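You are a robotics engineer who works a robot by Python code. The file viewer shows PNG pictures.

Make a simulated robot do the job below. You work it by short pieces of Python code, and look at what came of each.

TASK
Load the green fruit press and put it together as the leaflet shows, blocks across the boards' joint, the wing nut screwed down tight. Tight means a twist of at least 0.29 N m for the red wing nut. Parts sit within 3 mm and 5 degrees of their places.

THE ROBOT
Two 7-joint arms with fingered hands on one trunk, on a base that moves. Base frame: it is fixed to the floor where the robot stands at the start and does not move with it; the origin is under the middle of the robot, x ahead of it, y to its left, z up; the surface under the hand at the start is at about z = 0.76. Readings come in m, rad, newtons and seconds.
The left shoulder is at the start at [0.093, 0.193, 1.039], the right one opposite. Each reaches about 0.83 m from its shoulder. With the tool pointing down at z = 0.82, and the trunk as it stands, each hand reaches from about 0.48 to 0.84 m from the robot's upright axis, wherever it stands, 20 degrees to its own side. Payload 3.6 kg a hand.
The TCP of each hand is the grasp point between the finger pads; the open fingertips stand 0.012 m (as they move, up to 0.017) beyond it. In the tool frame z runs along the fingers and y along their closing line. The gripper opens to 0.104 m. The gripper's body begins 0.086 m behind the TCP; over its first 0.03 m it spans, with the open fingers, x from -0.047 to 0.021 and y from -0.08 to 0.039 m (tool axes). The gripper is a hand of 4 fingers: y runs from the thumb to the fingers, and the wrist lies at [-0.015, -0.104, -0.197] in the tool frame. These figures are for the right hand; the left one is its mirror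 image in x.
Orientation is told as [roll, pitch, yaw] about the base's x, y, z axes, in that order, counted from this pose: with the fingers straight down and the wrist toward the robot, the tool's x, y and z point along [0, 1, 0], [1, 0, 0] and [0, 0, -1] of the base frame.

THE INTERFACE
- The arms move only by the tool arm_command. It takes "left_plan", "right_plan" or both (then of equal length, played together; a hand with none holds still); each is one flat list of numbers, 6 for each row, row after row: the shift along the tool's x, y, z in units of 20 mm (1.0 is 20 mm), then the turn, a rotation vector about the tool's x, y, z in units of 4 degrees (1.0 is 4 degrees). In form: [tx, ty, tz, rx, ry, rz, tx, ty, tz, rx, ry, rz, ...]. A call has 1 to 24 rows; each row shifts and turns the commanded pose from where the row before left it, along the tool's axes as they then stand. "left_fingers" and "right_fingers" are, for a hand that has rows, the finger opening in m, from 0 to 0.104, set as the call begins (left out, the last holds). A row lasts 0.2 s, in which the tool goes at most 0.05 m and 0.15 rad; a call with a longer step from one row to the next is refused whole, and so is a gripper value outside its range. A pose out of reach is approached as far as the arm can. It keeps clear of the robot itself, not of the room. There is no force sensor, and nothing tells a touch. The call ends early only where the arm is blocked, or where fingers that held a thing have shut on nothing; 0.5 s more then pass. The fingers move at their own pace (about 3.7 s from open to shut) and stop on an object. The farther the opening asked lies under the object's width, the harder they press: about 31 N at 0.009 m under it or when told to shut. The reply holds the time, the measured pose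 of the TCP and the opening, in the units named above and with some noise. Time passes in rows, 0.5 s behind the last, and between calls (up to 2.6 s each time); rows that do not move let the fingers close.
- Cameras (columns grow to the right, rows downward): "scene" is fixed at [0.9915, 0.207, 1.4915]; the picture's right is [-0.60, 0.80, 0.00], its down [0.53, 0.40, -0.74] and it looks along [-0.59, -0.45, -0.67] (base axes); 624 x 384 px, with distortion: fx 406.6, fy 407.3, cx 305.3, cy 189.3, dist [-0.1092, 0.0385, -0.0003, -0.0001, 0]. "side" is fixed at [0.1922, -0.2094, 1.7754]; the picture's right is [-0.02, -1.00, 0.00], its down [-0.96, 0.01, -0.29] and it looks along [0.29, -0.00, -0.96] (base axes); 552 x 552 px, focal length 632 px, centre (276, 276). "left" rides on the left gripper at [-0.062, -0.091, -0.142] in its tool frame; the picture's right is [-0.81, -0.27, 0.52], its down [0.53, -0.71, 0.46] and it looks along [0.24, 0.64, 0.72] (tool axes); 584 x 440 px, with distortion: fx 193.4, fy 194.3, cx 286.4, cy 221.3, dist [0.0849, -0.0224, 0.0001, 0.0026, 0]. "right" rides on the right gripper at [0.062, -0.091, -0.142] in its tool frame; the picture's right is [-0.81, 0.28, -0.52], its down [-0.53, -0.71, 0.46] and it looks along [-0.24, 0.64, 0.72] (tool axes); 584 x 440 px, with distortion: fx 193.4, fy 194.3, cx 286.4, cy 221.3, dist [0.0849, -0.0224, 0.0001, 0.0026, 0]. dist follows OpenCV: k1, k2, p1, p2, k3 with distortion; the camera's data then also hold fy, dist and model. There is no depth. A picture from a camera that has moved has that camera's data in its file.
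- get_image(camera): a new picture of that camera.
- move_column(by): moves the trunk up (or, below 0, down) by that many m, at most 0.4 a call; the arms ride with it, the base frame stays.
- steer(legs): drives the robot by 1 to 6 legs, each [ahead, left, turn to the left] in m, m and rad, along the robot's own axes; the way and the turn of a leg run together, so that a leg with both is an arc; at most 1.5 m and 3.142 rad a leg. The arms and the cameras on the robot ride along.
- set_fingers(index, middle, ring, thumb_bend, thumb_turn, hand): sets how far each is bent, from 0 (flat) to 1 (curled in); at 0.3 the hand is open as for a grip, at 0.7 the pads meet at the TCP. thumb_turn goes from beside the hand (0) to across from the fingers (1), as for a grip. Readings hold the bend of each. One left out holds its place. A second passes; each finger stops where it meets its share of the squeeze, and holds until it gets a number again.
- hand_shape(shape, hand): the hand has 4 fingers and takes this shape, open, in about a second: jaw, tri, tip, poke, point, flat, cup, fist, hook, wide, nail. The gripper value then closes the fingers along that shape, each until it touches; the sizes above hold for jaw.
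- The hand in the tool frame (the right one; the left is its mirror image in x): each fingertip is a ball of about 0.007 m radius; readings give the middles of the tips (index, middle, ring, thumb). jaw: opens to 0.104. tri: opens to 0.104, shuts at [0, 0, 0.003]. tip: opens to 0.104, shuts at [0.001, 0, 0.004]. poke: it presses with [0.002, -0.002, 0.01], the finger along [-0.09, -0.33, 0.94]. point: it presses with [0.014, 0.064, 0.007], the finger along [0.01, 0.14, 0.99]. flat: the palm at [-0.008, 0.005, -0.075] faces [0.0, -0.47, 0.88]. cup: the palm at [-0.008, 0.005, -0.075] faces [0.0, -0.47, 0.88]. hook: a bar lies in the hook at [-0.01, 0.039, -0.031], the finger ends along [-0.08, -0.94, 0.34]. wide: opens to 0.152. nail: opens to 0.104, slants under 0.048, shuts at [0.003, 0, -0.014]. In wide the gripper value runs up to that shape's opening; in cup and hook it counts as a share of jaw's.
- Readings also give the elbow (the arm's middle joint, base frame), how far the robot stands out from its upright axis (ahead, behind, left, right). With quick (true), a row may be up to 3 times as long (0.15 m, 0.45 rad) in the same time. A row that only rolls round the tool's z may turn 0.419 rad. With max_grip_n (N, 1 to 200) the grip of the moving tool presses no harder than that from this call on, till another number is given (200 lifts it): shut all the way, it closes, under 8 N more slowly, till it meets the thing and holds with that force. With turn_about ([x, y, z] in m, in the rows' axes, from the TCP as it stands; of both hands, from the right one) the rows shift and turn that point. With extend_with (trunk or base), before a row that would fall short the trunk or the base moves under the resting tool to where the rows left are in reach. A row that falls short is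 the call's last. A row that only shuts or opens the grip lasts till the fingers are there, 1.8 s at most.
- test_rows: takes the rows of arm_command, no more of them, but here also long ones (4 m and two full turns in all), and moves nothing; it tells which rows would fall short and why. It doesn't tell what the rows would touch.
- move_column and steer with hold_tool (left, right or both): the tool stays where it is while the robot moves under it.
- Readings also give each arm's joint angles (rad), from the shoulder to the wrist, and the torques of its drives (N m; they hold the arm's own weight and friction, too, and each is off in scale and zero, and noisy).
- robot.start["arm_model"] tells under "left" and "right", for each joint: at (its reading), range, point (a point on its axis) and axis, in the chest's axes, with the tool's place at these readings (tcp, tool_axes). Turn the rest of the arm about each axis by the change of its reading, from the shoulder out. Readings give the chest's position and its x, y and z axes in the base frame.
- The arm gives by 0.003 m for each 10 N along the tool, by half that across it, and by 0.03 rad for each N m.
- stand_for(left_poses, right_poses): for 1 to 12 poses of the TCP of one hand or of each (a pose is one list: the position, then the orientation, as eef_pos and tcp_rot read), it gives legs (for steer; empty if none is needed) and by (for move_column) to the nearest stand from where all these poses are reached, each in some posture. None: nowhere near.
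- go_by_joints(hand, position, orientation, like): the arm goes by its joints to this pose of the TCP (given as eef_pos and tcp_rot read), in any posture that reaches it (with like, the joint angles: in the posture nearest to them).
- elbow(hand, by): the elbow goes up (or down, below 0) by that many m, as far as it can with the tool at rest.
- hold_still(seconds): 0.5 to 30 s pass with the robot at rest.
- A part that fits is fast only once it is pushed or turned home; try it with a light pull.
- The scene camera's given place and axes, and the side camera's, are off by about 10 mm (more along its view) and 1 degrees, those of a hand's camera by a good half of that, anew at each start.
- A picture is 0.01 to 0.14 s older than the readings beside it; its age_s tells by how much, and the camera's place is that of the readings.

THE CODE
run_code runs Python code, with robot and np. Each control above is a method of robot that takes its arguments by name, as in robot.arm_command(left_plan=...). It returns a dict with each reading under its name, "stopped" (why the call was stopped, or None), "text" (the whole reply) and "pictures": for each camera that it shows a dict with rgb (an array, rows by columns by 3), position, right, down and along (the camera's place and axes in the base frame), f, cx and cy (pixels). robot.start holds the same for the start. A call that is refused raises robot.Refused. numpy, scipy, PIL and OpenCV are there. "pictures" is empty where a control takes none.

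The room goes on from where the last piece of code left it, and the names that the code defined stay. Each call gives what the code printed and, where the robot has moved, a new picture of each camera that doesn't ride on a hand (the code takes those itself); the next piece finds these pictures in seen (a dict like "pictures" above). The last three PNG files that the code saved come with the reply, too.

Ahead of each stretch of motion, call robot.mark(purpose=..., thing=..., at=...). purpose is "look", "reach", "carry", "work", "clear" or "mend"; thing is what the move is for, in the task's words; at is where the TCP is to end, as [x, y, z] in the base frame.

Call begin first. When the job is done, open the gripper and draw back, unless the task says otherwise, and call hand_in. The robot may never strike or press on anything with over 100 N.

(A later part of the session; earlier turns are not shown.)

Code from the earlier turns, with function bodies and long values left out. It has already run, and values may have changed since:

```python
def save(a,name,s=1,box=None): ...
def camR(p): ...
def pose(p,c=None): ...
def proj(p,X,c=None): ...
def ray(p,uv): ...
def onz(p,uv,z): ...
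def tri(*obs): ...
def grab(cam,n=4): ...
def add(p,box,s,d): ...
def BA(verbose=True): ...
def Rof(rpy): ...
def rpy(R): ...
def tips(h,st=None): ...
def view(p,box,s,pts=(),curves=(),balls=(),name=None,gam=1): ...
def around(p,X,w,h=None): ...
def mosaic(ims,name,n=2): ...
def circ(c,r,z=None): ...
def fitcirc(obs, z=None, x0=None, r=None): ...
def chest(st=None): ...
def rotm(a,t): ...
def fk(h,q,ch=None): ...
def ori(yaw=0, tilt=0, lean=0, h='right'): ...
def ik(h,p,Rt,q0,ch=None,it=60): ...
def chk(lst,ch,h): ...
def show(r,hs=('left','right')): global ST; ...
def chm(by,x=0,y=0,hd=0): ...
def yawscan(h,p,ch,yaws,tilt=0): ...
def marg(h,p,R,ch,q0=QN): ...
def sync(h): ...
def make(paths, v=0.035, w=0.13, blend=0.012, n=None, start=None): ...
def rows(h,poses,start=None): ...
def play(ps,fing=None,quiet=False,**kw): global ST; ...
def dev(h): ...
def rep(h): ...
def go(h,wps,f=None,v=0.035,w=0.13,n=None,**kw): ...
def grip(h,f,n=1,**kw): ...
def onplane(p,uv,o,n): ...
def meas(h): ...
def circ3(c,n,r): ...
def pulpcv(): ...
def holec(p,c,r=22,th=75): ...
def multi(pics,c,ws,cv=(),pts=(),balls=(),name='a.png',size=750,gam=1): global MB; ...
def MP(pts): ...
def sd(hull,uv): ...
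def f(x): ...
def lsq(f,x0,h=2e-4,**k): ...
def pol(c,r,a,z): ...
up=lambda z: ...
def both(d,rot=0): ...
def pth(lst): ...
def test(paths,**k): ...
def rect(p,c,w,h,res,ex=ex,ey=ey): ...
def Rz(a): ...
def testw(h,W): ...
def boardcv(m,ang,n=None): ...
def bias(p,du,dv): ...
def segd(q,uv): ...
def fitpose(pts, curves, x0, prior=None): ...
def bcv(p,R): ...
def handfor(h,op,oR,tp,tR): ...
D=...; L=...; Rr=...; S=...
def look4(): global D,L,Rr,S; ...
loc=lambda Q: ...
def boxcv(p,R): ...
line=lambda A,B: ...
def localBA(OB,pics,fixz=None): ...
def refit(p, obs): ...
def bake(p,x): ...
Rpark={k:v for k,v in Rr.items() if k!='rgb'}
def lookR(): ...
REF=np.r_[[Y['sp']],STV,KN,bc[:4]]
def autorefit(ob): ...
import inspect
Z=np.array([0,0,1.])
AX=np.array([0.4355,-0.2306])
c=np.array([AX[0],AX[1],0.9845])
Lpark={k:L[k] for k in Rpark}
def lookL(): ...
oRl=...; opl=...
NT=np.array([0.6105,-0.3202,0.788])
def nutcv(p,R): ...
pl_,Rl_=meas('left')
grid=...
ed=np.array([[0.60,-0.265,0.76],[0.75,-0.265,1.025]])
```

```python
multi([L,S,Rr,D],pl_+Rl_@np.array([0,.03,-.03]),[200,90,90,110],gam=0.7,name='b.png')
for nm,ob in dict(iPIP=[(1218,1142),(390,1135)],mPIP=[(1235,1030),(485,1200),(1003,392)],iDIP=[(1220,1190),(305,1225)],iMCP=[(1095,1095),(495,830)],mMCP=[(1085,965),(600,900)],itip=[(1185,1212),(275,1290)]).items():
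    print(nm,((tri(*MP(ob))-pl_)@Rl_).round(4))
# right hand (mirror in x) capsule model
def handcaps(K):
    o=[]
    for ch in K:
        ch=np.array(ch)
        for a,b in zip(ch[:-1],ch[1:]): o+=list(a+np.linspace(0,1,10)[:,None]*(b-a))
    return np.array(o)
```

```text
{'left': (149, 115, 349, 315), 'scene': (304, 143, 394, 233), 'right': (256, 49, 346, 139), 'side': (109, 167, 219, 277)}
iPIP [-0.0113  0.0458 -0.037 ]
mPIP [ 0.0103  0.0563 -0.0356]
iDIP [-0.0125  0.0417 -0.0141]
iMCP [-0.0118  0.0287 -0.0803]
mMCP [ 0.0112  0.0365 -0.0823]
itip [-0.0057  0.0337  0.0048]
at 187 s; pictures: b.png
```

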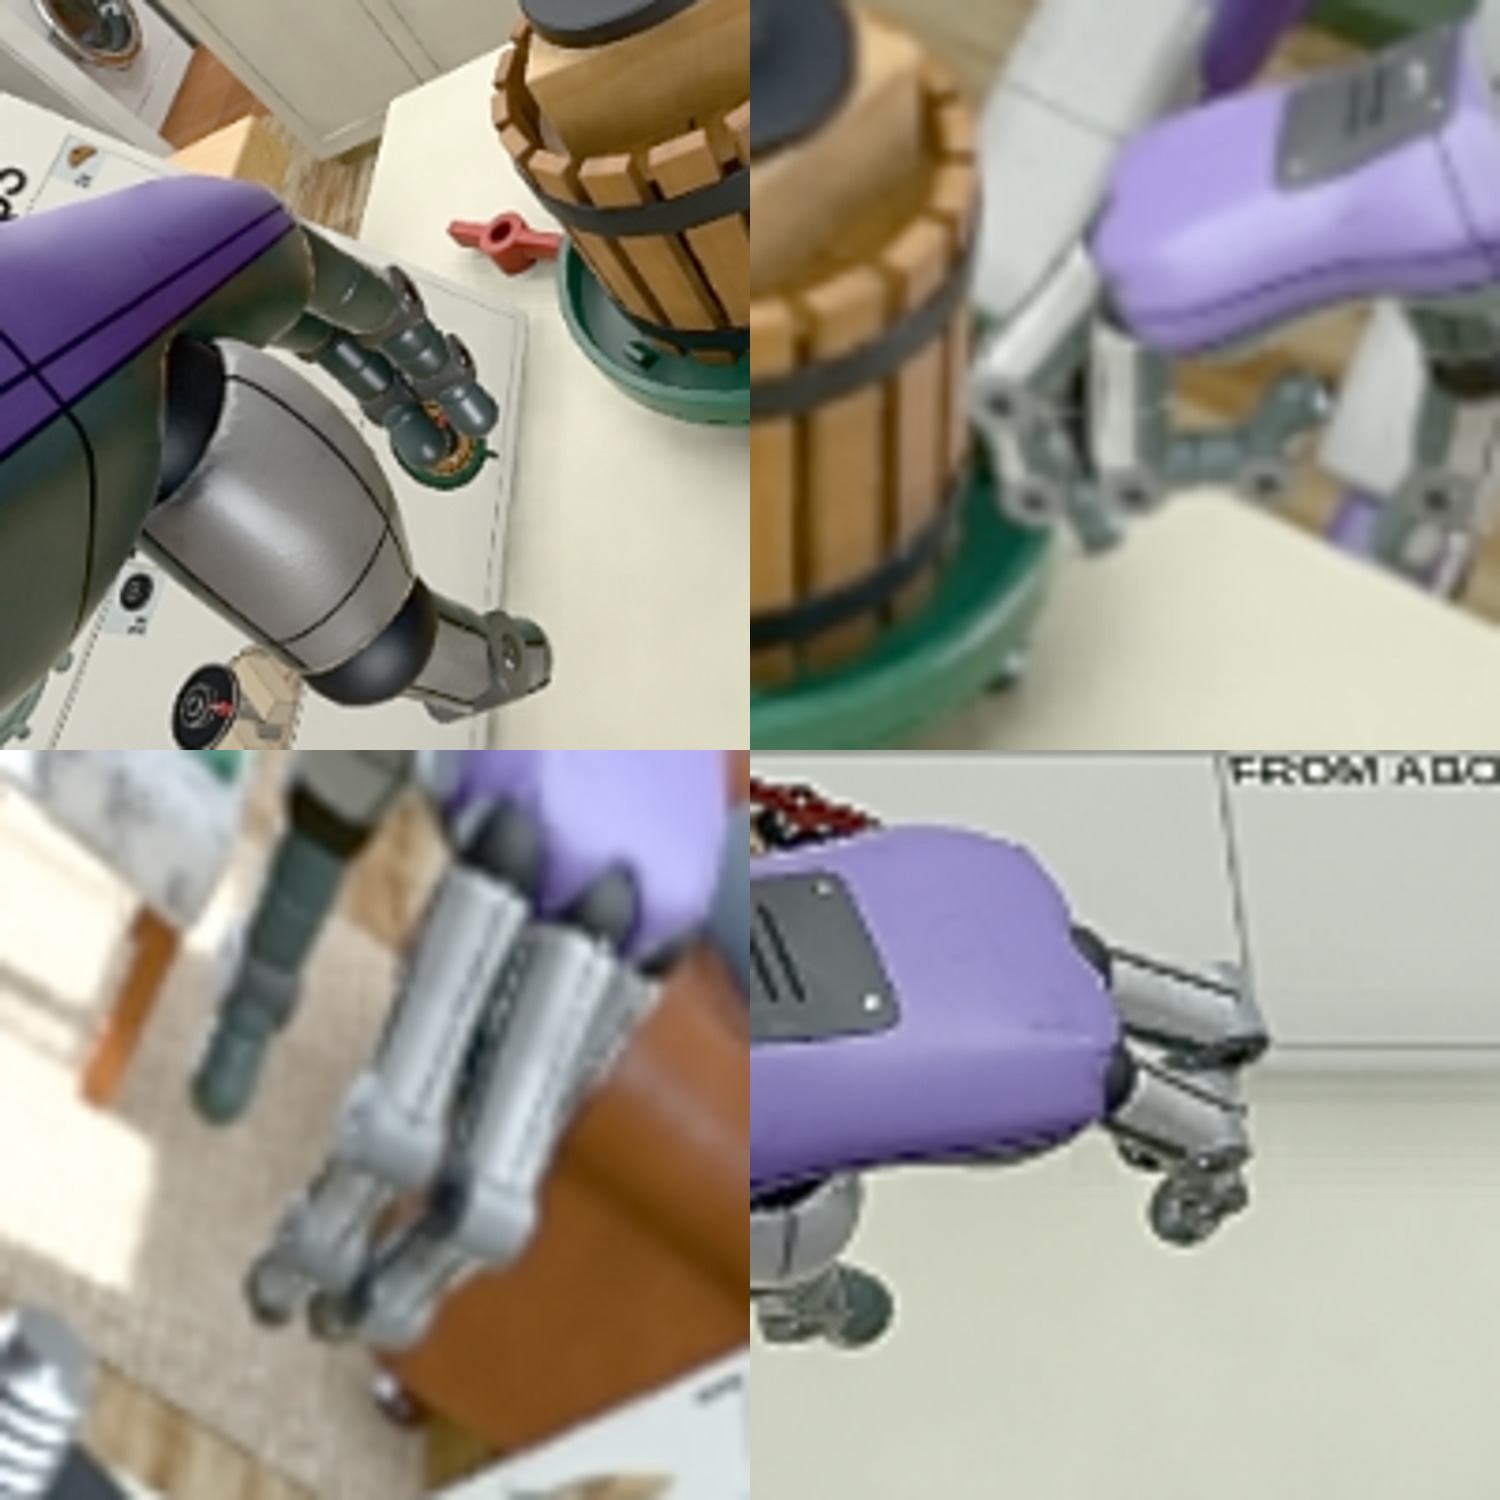

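```python
K=[[(0.012,0.027,-.082),(0.012,.047,-.037),(.0115,.042,-.014),(.009,.033,.004)],
   [(-.011,.034,-.083),(-.0103,.057,-.036),(-.0095,.047,-.009),(-.009,.033,.004)],
   [(-.033,.028,-.08),(-.03,.027,-.03)]]
HC=handcaps(K)
yy,ss=np.meshgrid(np.linspace(-.266,-.2,67),np.linspace(0,1,300))
LF=np.c_[0.599+0.15*ss.ravel(),yy.ravel(),0.76+0.265*ss.ravel()]
from scipy.spatial import cKDTree
kd=cKDTree(LF)
pn=np.array([NT[0],NT[1],0.7815])
for yaw in (25,30,35,40,45,50,62,75,85,90,95):
    R=ori(yaw); o=[kd.query(pn+up(dz)+HC@R.T)[0].min()-.009 for dz in (0,.01,.02,.04,.06,.1)]
    T_=pn+np.array([[.0095,.0225,0],[-.0095,.0225,0],[0,-.024,0]])@R.T
    wl=(T_-NT)@Rz(-28)
    print(yaw,(np.array(o)*1000).round(0),'tip to wing gap',((abs(wl[:,1])-.012)*1000).round(1),'marg',round(marg('right',pn,R,chest())[0],2))
for yaw in (110,100,90,60,30,0,-30,-50,-60,-70):
    m,q=marg('right',[AX[0],AX[1],1.03],ori(yaw),chest()); print(yaw,round(m,2),np.round(q,2))
print([j['range'] for j in robot.start['arm_model']['right']['joints']] if 'joints' in robot.start['arm_model']['right'] else robot.start['arm_model']['right'])
rep('right')
```

```text
25 [17. 16. 15. 15. 18. 29.] tip to wing gap [11.7  0.3  7.2] marg 0.87
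30 [14. 12. 11. 13. 16. 29.] tip to wing gap [12.1  2.   8.4] marg 0.88
35 [10.  9.  8. 11. 15. 28.] tip to wing gap [12.4  3.7  9.4] marg 0.94
40 [ 7.  6.  6. 10. 15. 26.] tip to wing gap [12.4  5.3 10.3] marg 0.91
45 [ 4.  4.  5.  9. 13. 24.] tip to wing gap [12.3  6.7 11. ] marg 0.92
50 [ 1.  3.  5.  8. 10. 24.] tip to wing gap [12.   8.  11.5] marg 0.92
62 [ 1.  3.  0.  2.  9. 24.] tip to wing gap [10.5 10.5 12. ] marg 0.89
75 [-5. -6. -3.  3. 11. 28.] tip to wing gap [ 7.8 12.1 11.4] marg 0.85
85 [-7. -4. -1.  6. 15. 34.] tip to wing gap [ 5.  12.4 10.1] marg 0.81
90 [-5. -2.  1.  9. 18. 36.] tip to wing gap [ 3.4 12.3  9.2] marg 0.77
95 [-4. -1.  3. 12. 21. 38.] tip to wing gap [ 1.7 12.   8.1] marg 0.75
110 0.62 [ 2.14  0.45 -1.23  1.72  2.01 -1.38 -0.6 ]
100 0.61 [ 2.05  0.46 -1.11  1.81  1.85 -1.4  -0.37]
90 0.63 [ 2.12  0.52 -1.2   1.89  1.8  -1.29 -0.18]
60 0.43 [ 2.09  0.52 -1.14  2.08  1.43 -1.38  0.51]
30 0.34 [ 2.36  0.48 -1.4   2.17  1.3  -1.44  1.21]
0 0.39 [ 2.56  0.31 -1.58  2.12  1.37 -1.61  1.8 ]
-30 0.27 [ 2.7   0.13 -1.71  1.95  1.59 -1.74  2.26]
-50 0.21 [ 2.76  0.02 -1.79  1.8   1.78 -1.8   2.5 ]
-60 0.19 [ 2.78 -0.03 -1.83  1.71  1.88 -1.82  2.6 ]
-70 0.17 [ 2.8  -0.07 -1.88  1.63  1.99 -1.83  2.7 ]
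{'at': [0.61209, 1.36153, 1.01055, 2.28743, 1.66976, -1.93435, 0.57701], 'range': [[-1.15192, 2.96706], [-0.40143, 2.56563], [-2.56563, 2.56563], [0.03491, 2.51327], [-2.86234, 2.86234], [-2.00713, 2.00713], [-3.00197, 3.00197]], 'point': [[0.02, -0.1246, 0.0], [0.02, -0.1926, 0.0], [0.0312, -0.2842, -0.0159], [0.056, -0.5029, -0.0244], [0.0478, -0.4808, 0.0694], [0.0264, -0.381, 0.2365], [0.0789, -0.381, 0.2203]], 'axis': [[0.0, -1.0, 0.0], [-0.8185, 0.0, -0.5745], [0.1193, -0.9782, -0.17], [-0.992, -0.1104, -0.0612], [-0.1094, 0.5098, 0.8533], [0.1607, -0.8381, 0.5213], [0.9557, 0.0002, -0.2943]], 'slides': [False, False, False, False, False, False, False], 'tcp': [0.2266, -0.3659, 0.1379], 'tool_axes': [[-0.0002, 1.0, 0.0001], [0.8102, 0.0001, 0.5862], [0.5862, 0.0002, -0.8102]]}
t 186.1 right [0.4902, -0.3709, 0.9849] dev mm [ 0.2 -0.9 -0.1] deg [ 0.15 -0.1   0.06] w 0.0947 tri chest [0.0718, -0.2709, 1.1258]
   q [2.351, 0.935, -1.642, 1.909, 1.97, -1.023, -0.398] tau [12.82, -2.37, 7.35, -1.73, 0.44, 0.57, 0.16]
   tips [[0.0079, 0.0582, 0.0035], [-0.0089, 0.0577, 0.0035], [-0.0252, -0.0068, -0.055], [-0.0002, -0.0585, 0.0019]] bend [0.32, 0.31, 0.95, 0.35, 0.97]
at 187 s; pictures: none, as the robot has not moved
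```

```python
Rn=ori(38)
robot.mark(purpose='reach',thing='red wing nut',at=[float(x) for x in pn])
W=[((0.595,-0.342,0.88),ori(45)),(pn+np.array([0,-.002,.028]),Rn)]
if testw('right',W): go('right',W,f=0.05,v=[0.035,0.02])
lookL(); bias(Rr,-2.5,0.5)
multi([L,S,Rr,D],NT+up(.01),[110,110,170,110],gam=0.7,cv=nutcv(NT,Rz(-28)),balls=tips('right'))
```

```text
every row is in reach
t 189.5 right [0.6101, -0.3218, 0.8102] dev mm [-0.4  0.4  0.7] deg [ 0.15 -0.1   0.1 ] w 0.0495 tri chest [0.0717, -0.2709, 1.126]
   q [2.107, 0.579, -1.892, 1.569, 1.225, -0.642, 0.532] tau [15.57, -0.35, 7.24, -0.36, -0.11, 0.63, 0.15]
   tips [[0.0095, 0.0325, 0.0041], [-0.0087, 0.0318, 0.0044], [-0.0252, -0.0068, -0.055], [0.0005, -0.0338, 0.0035]] bend [0.51, 0.51, 0.95, 0.51, 1.0]
{'left': (225, 119, 335, 229), 'scene': (164, 179, 274, 289), 'right': (193, 178, 363, 348), 'side': (286, 143, 396, 253)}
at 190 s; pictures: scene, side, a.png
```

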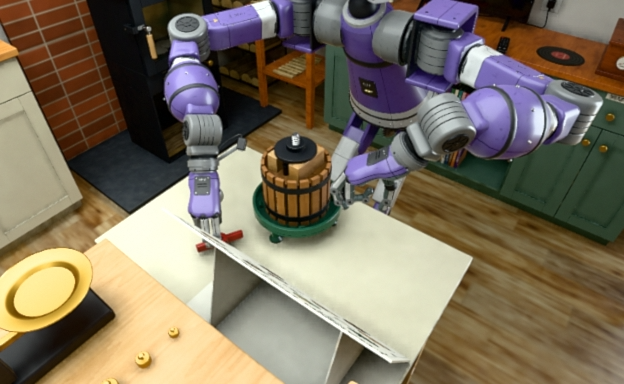

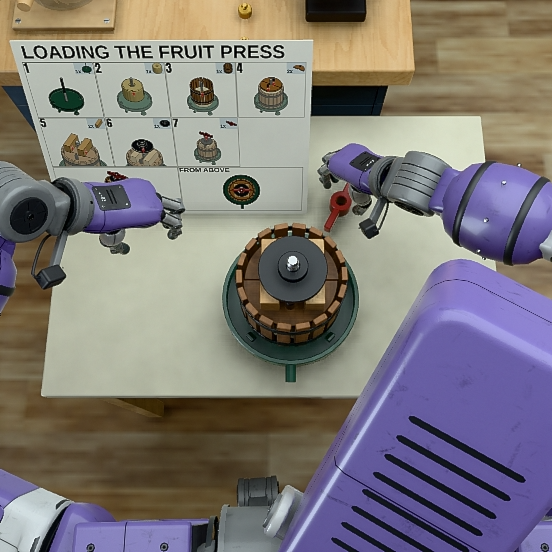

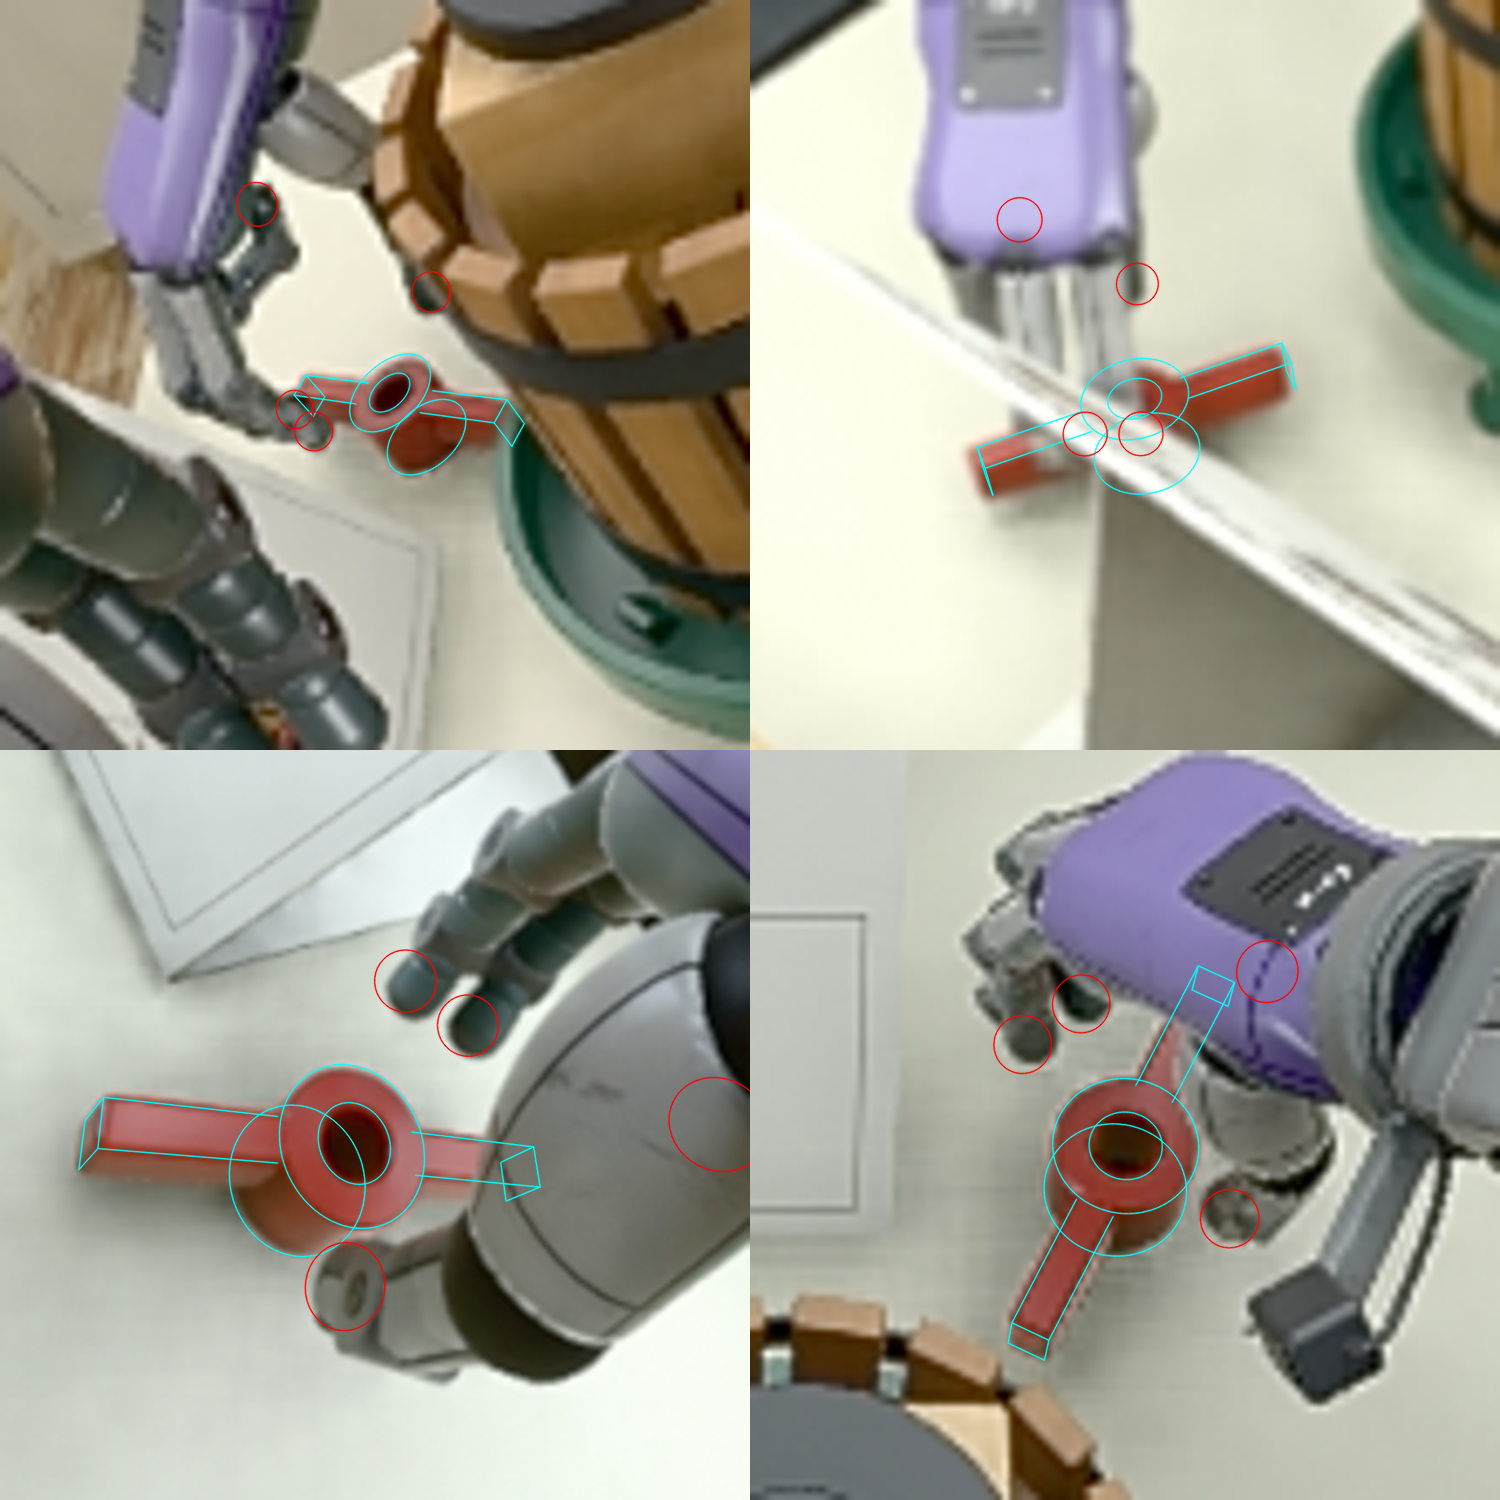

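```python
pn=np.array([NT[0]+0.0002,NT[1]+0.0008,0.7825])
go('right',[(pn,Rn)],v=0.015)
grip('right',0.022,max_grip_n=16)
lookL(); bias(Rr,-2.5,0.5)
multi([L,S,Rr,D],NT+up(.01),[110,110,170,110],gam=0.7,cv=nutcv(NT,Rz(-28)),balls=tips('right'))
```

```text
t 190.7 right [0.6112, -0.3199, 0.7824] dev mm [ 0.5 -0.5 -0.1] deg [ 0.19 -0.14  0.27] w 0.0495 tri chest [0.0717, -0.2709, 1.126]
   q [2.046, 0.557, -1.894, 1.527, 1.173, -0.607, 0.548] tau [15.06, -0.96, 6.5, -0.88, 0.06, 0.68, 0.14]
   tips [[0.0095, 0.0325, 0.0041], [-0.0087, 0.0318, 0.0044], [-0.0252, -0.0068, -0.055], [0.0005, -0.0338, 0.0035]] bend [0.51, 0.51, 0.95, 0.51, 1.0]
t 192.0 right [0.6112, -0.3198, 0.782] dev mm [ 0.5 -0.4 -0.5] deg [ 0.26 -0.24  0.27] w 0.0304 tri chest [0.0717, -0.2708, 1.126]
   q [2.046, 0.557, -1.894, 1.527, 1.171, -0.606, 0.548] tau [16.4, -0.8, 7.87, -0.77, -0.09, 0.6, 0.14]
   tips [[0.0087, 0.0215, 0.003], [-0.0085, 0.022, 0.0035], [-0.0248, -0.0069, -0.0622], [-0.0004, -0.0214, 0.0017]] bend [0.59, 0.6, 0.99, 0.58, 1.0]
{'left': (225, 119, 335, 229), 'scene': (164, 179, 274, 289), 'right': (210, 172, 380, 342), 'side': (286, 143, 396, 253)}
at 192 s; pictures: scene, side, a.png
```

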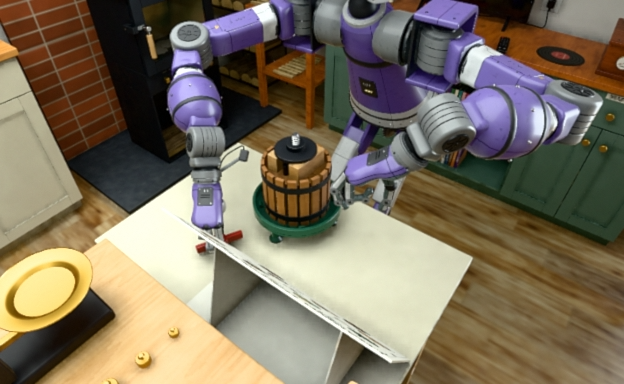

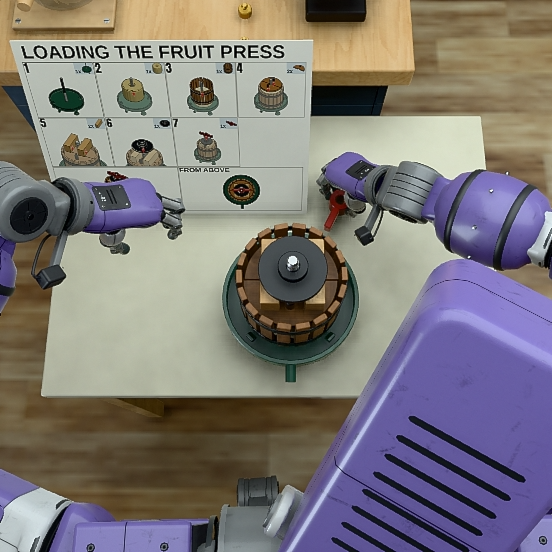

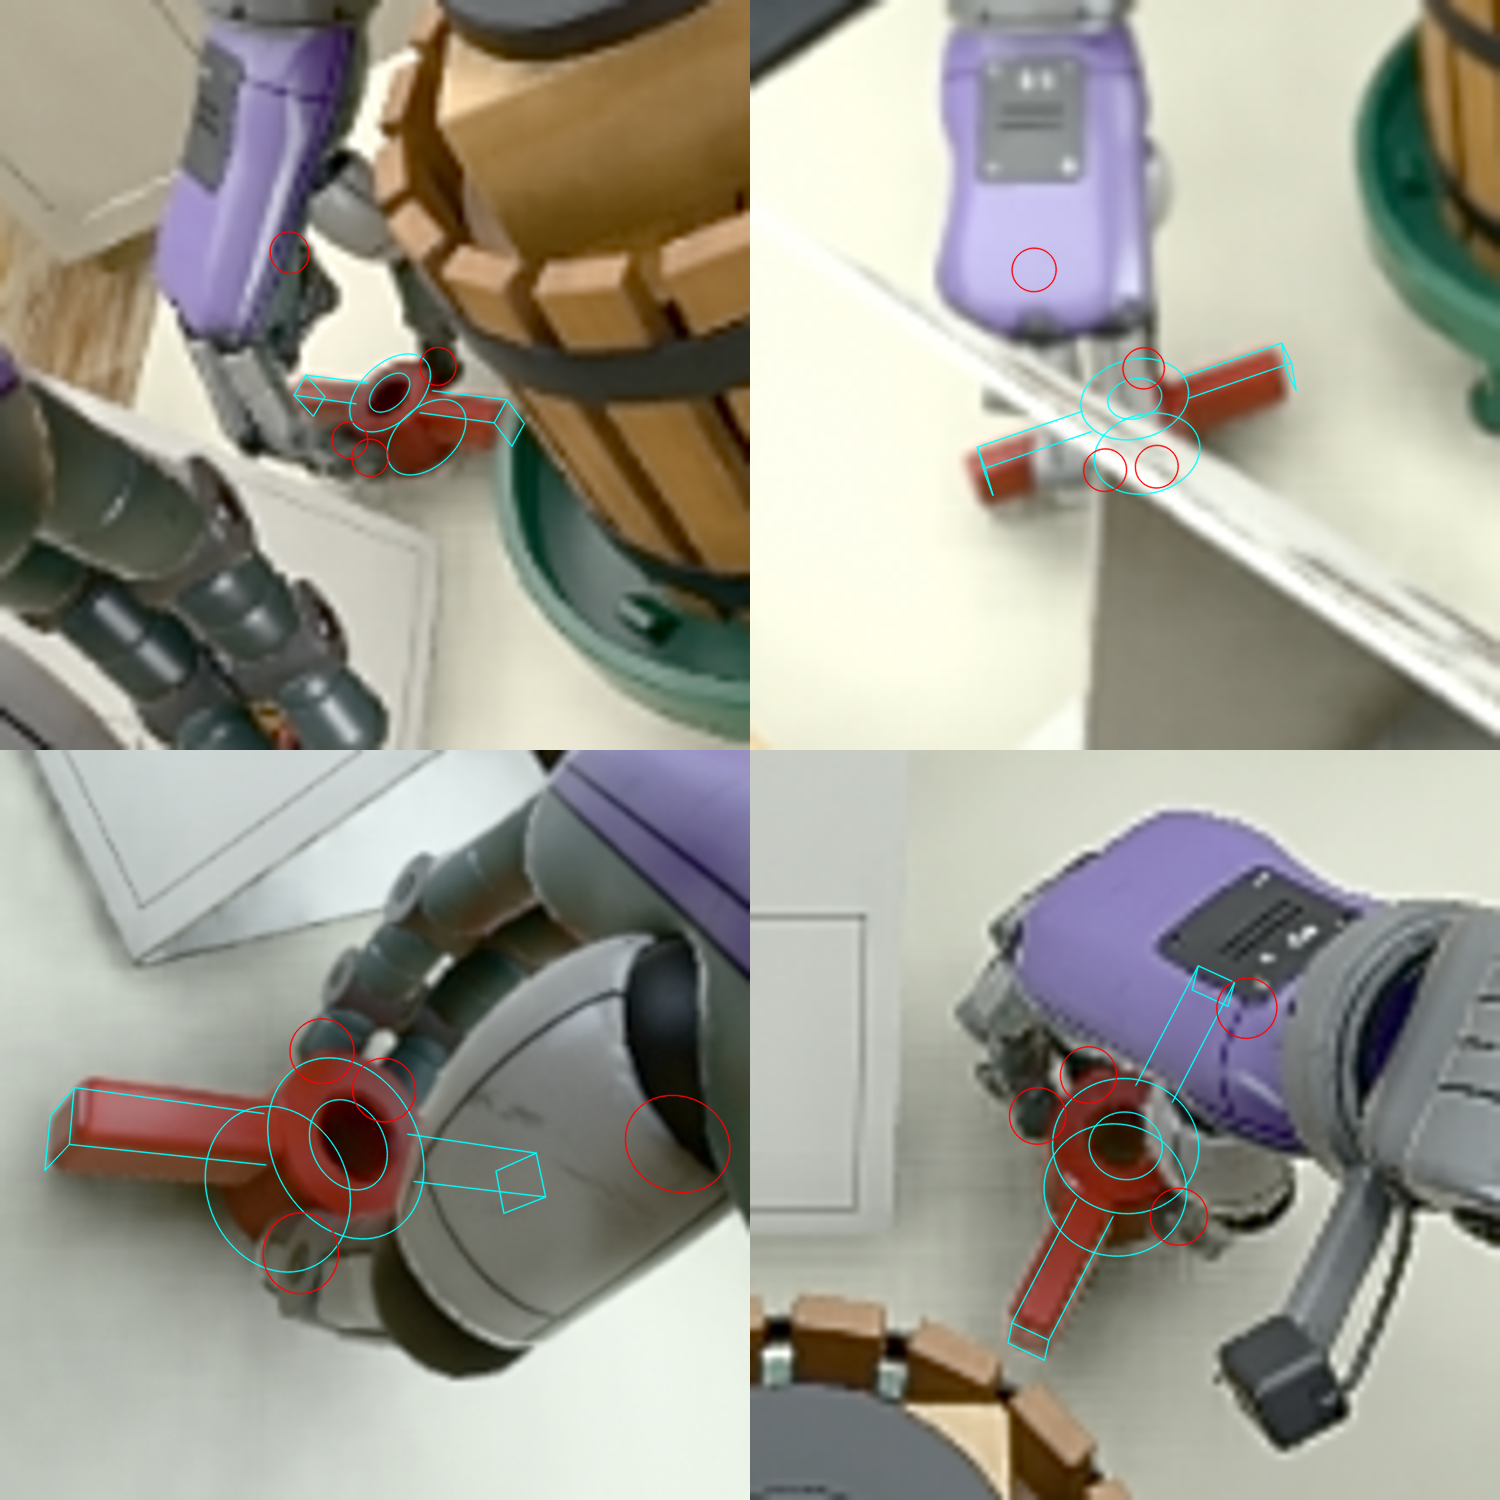

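```python
pb=np.array([AX[0]-0.001,AX[1]+0.0005,1.039])
W=[((0.608,-0.328,0.86),ori(40)),((0.55,-0.305,1.02),ori(78)),((0.465,-0.247,1.052),ori(102)),(pb,ori(108))]
W2=W+[(pb-up(.012),ori(y)) for y in (108,80,50,20,-10,-40,-55,-70)]
ok=testw('right',W); testw('right',W2)
robot.mark(purpose='carry',thing='red wing nut',at=[float(AX[0]),float(AX[1]),1.026])
if ok:
    go('right',W,v=[0.022,0.035,0.03,0.02])
lookL(); bias(Rr,-2.5,0.5)
p_,R_=meas('right'); c=p_+np.array([0,0,.006])
multi([L,S,Rr,D],c-up(.02),[140,110,170,120],gam=0.7,cv=nutcv(c,Rz(42)),pts=[REF])
```

```text
every row is in reach
every row is in reach
t 195.6 right [0.4342, -0.2306, 1.0392] dev mm [-0.3 -0.5  0.2] deg [ 0.18  0.18 -0.05] w 0.0303 tri chest [0.0716, -0.2702, 1.1249]
   q [2.34, 0.497, -1.461, 1.737, 2.178, -1.218, -0.651] tau [14.56, -0.56, 8.72, -2.61, 0.79, 0.7, 0.17]
   tips [[0.0078, 0.0206, 0.003], [-0.0099, 0.0217, 0.0033], [-0.0264, -0.0046, -0.0659], [0.0007, -0.0212, 0.0036]] bend [0.59, 0.59, 1.0, 0.59, 1.0]
{'left': (231, 0, 371, 140), 'scene': (241, 71, 351, 181), 'right': (195, 183, 365, 353), 'side': (233, 197, 353, 317)}
at 196 s; pictures: scene, side, a.png
```

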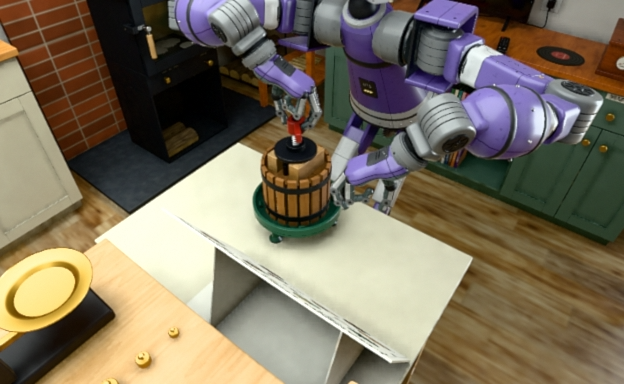

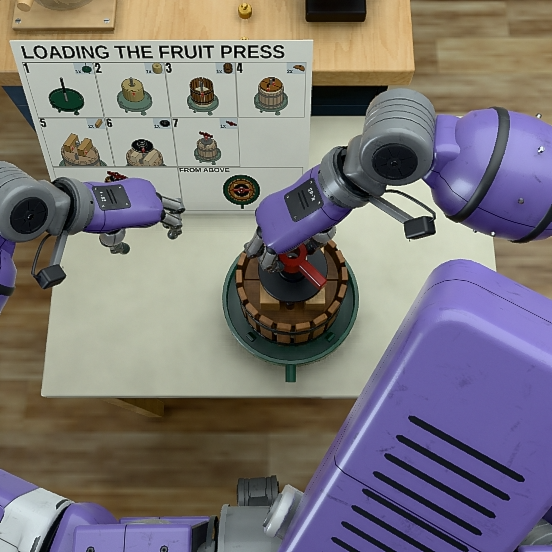

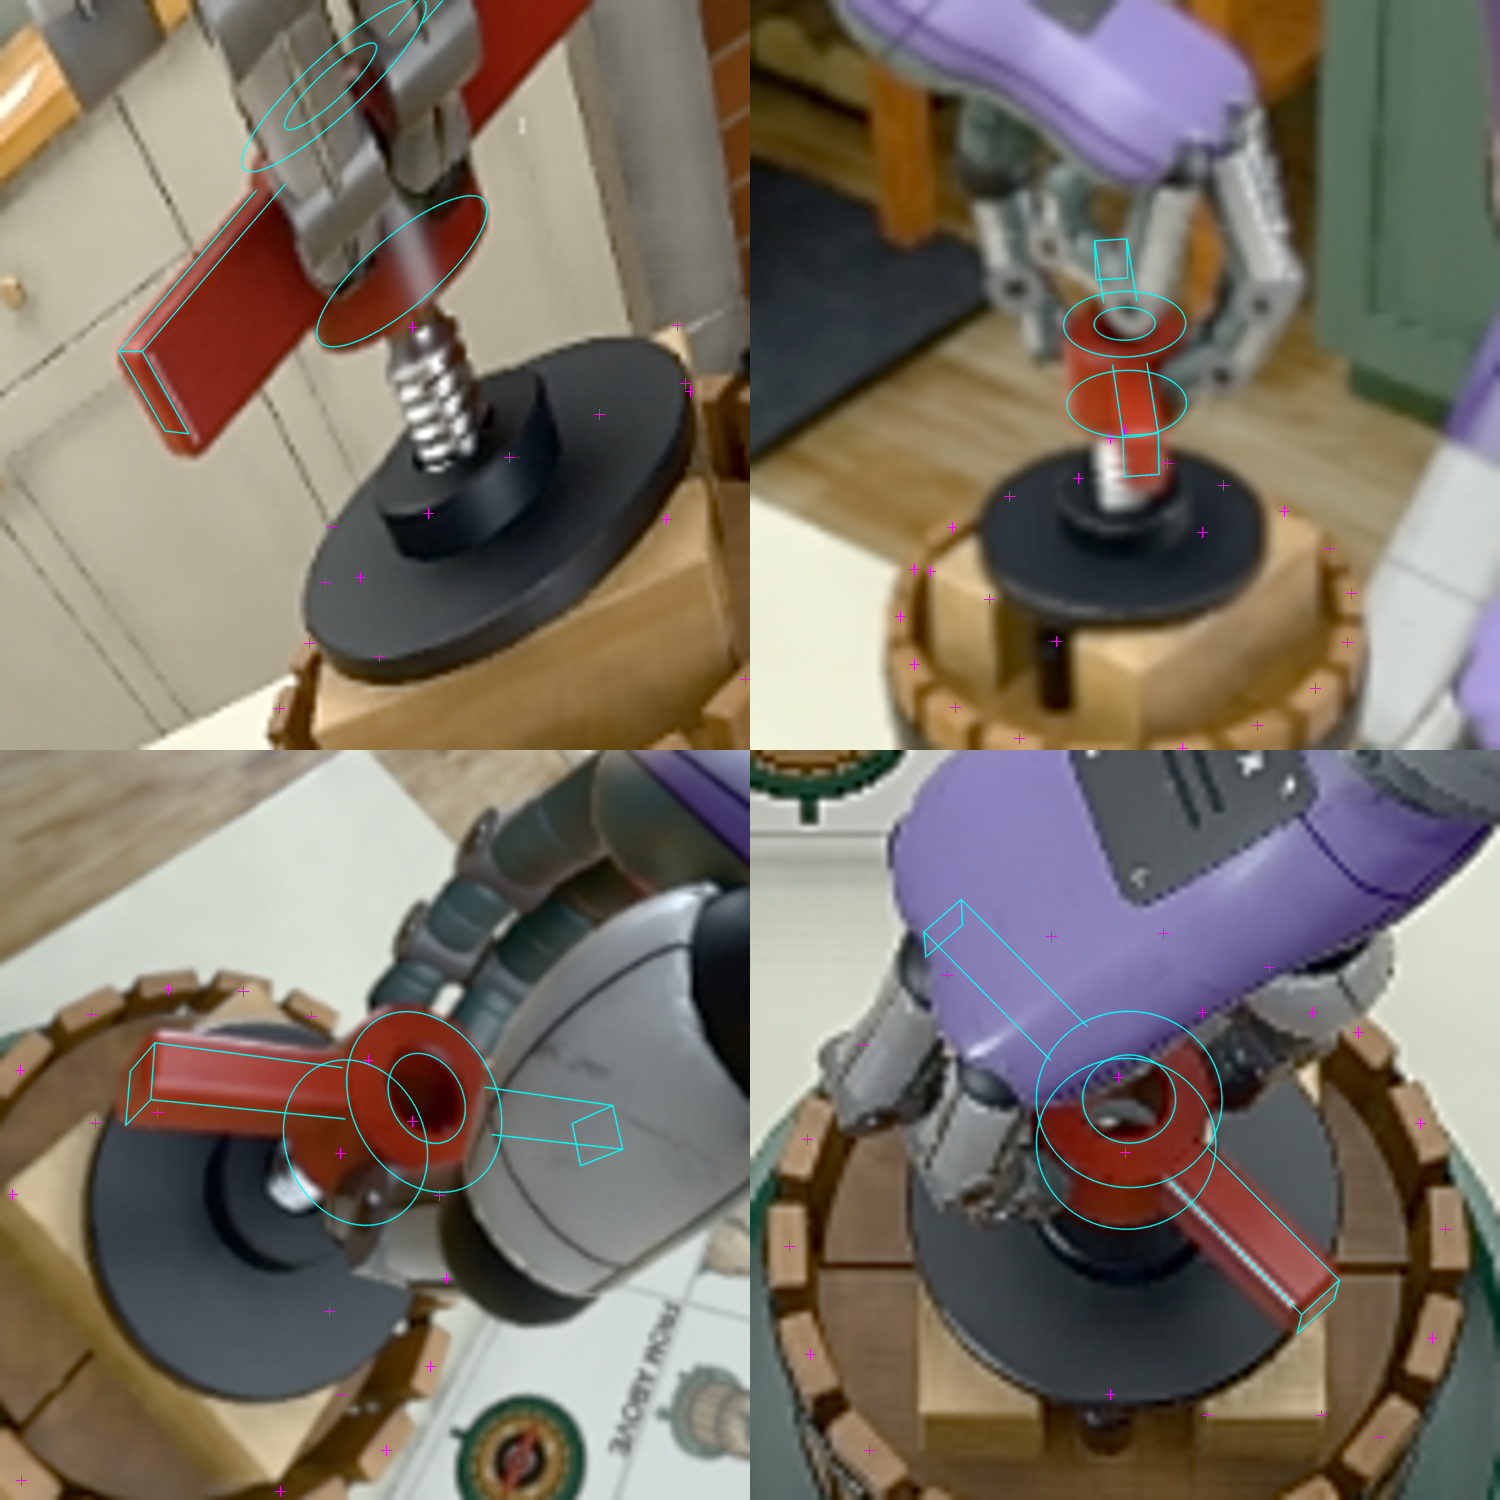

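```python
multi([L,S,Rr,D],c-up(.02),[140,110,170,120],gam=0.55)
```

```text
{'left': (231, 0, 371, 140), 'scene': (241, 71, 351, 181), 'right': (195, 183, 365, 353), 'side': (233, 197, 353, 317)}
at 196 s; pictures: a.png
```

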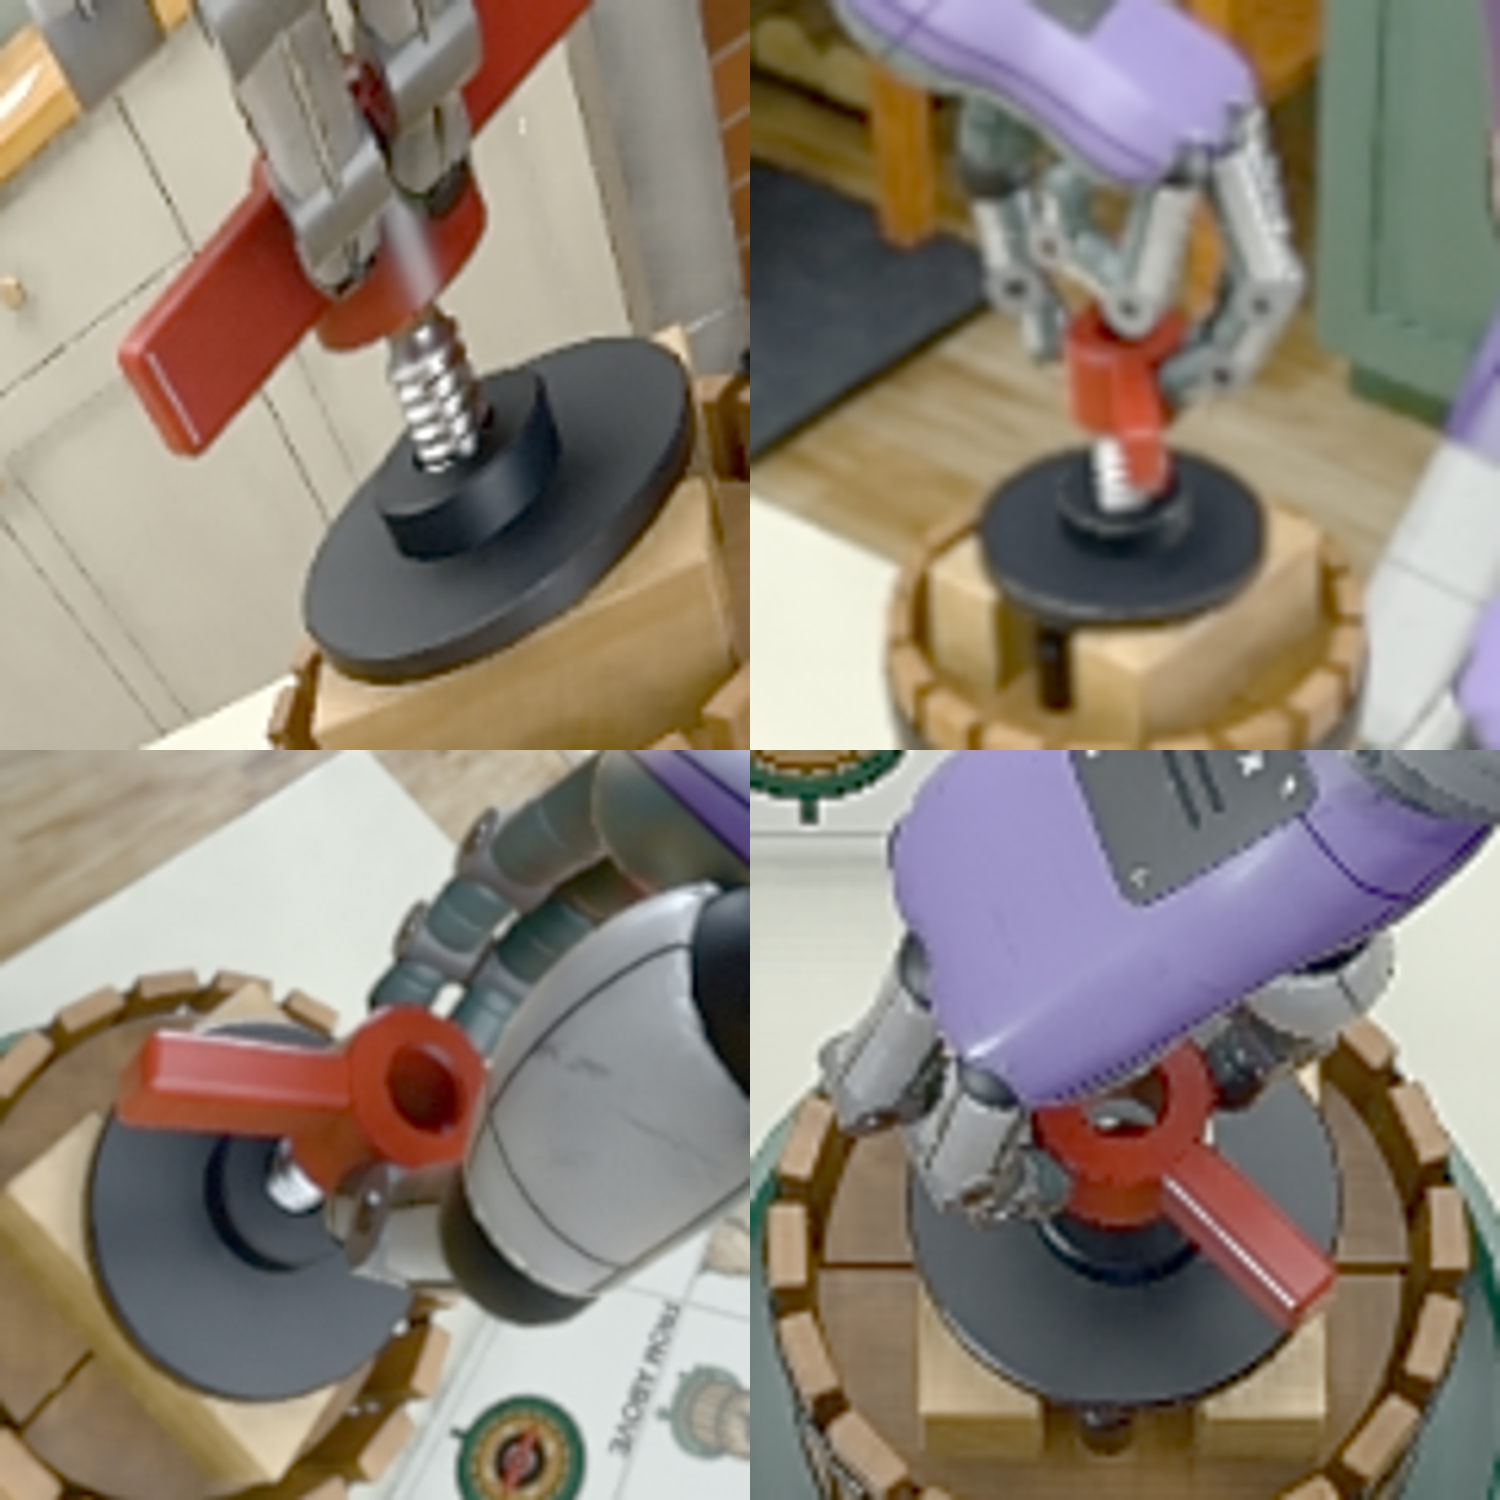

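```python
autorefit(MP([(168,982),(90,1010),(18,1064),(312,1012),(430,1360),(386,1445),(6,1190)]))
WL,WT,WB,HH,HR=.054,-.003,-.021,-.028,.017
def nutcv(p,R):
    o=[circ3(p,R[:,2],HR),circ3(p,R[:,2],.009),circ3(p+HH*R[:,2],R[:,2],HR)]
    for s in (1,-1):
        for z in (WT,WB): o.append(p+np.array([[s*.016,.005,z],[s*WL,.005,z],[s*WL,-.005,z],[s*.016,-.005,z]])@R.T)
        o.append(p+np.array([[s*WL,.005,WT],[s*WL,.005,WB],[s*WL,-.005,WB],[s*WL,-.005,WT]])@R.T)
    return o
ln=lambda a,b:np.array(a)+np.linspace(0,1,30)[:,None]*(np.array(b)-np.array(a))
on,oRn=fitpose([(np.zeros(3),MP([(421,1088),(1122,1091)])),(np.array([WL,0,WT]),MP([(130,352),(1145,433)])),(np.array([WL,0,WB]),MP([(187,456),(1147,488)])),(np.array([-WL,0,WT]),MP([(149,1060),(1316,1290)]))],
  [(circ3(HH*Z,Z,HR),MP([(320,342),(345,351),(400,329),(450,280),(480,232),(486,208),(1072,418),(1095,433),(1075,1212),(1120,1226),(1160,1215),(290,1145)])),
   (ln([WL,.005,WB],[-WL,.005,WB]),MP([(250,392),(310,322),(480,127),(585,5)]))],list(c)+[0,0,np.radians(42)])
print('bottom rel AX',((on+HH*oRn[:,2])[:2]-AX)*1000)
multi([L,S,Rr,D],c-up(.02),[140,110,170,120],gam=0.7,cv=nutcv(on,oRn)+[ln(on,on-.06*oRn[:,2])],pts=[np.array([AX[0],AX[1],1.0083]),np.array([AX[0],AX[1],.985])])
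```

```text
refit right [ 0.0008  0.0007  0.0012 -0.0044 -0.0021  0.0006] 0.58
rel mm [-2.   0.7] z 1.0453 tilt,yaw deg [-0.5 -0.5 42.5] rms 0.78 sd [0.2 0.2 0.2] [0.8 0.7 0.3]
bottom rel AX [-1.208   0.7726]
{'left': (231, 0, 371, 140), 'scene': (241, 71, 351, 181), 'right': (194, 182, 364, 352), 'side': (233, 197, 353, 317)}
at 196 s; pictures: a.png
```

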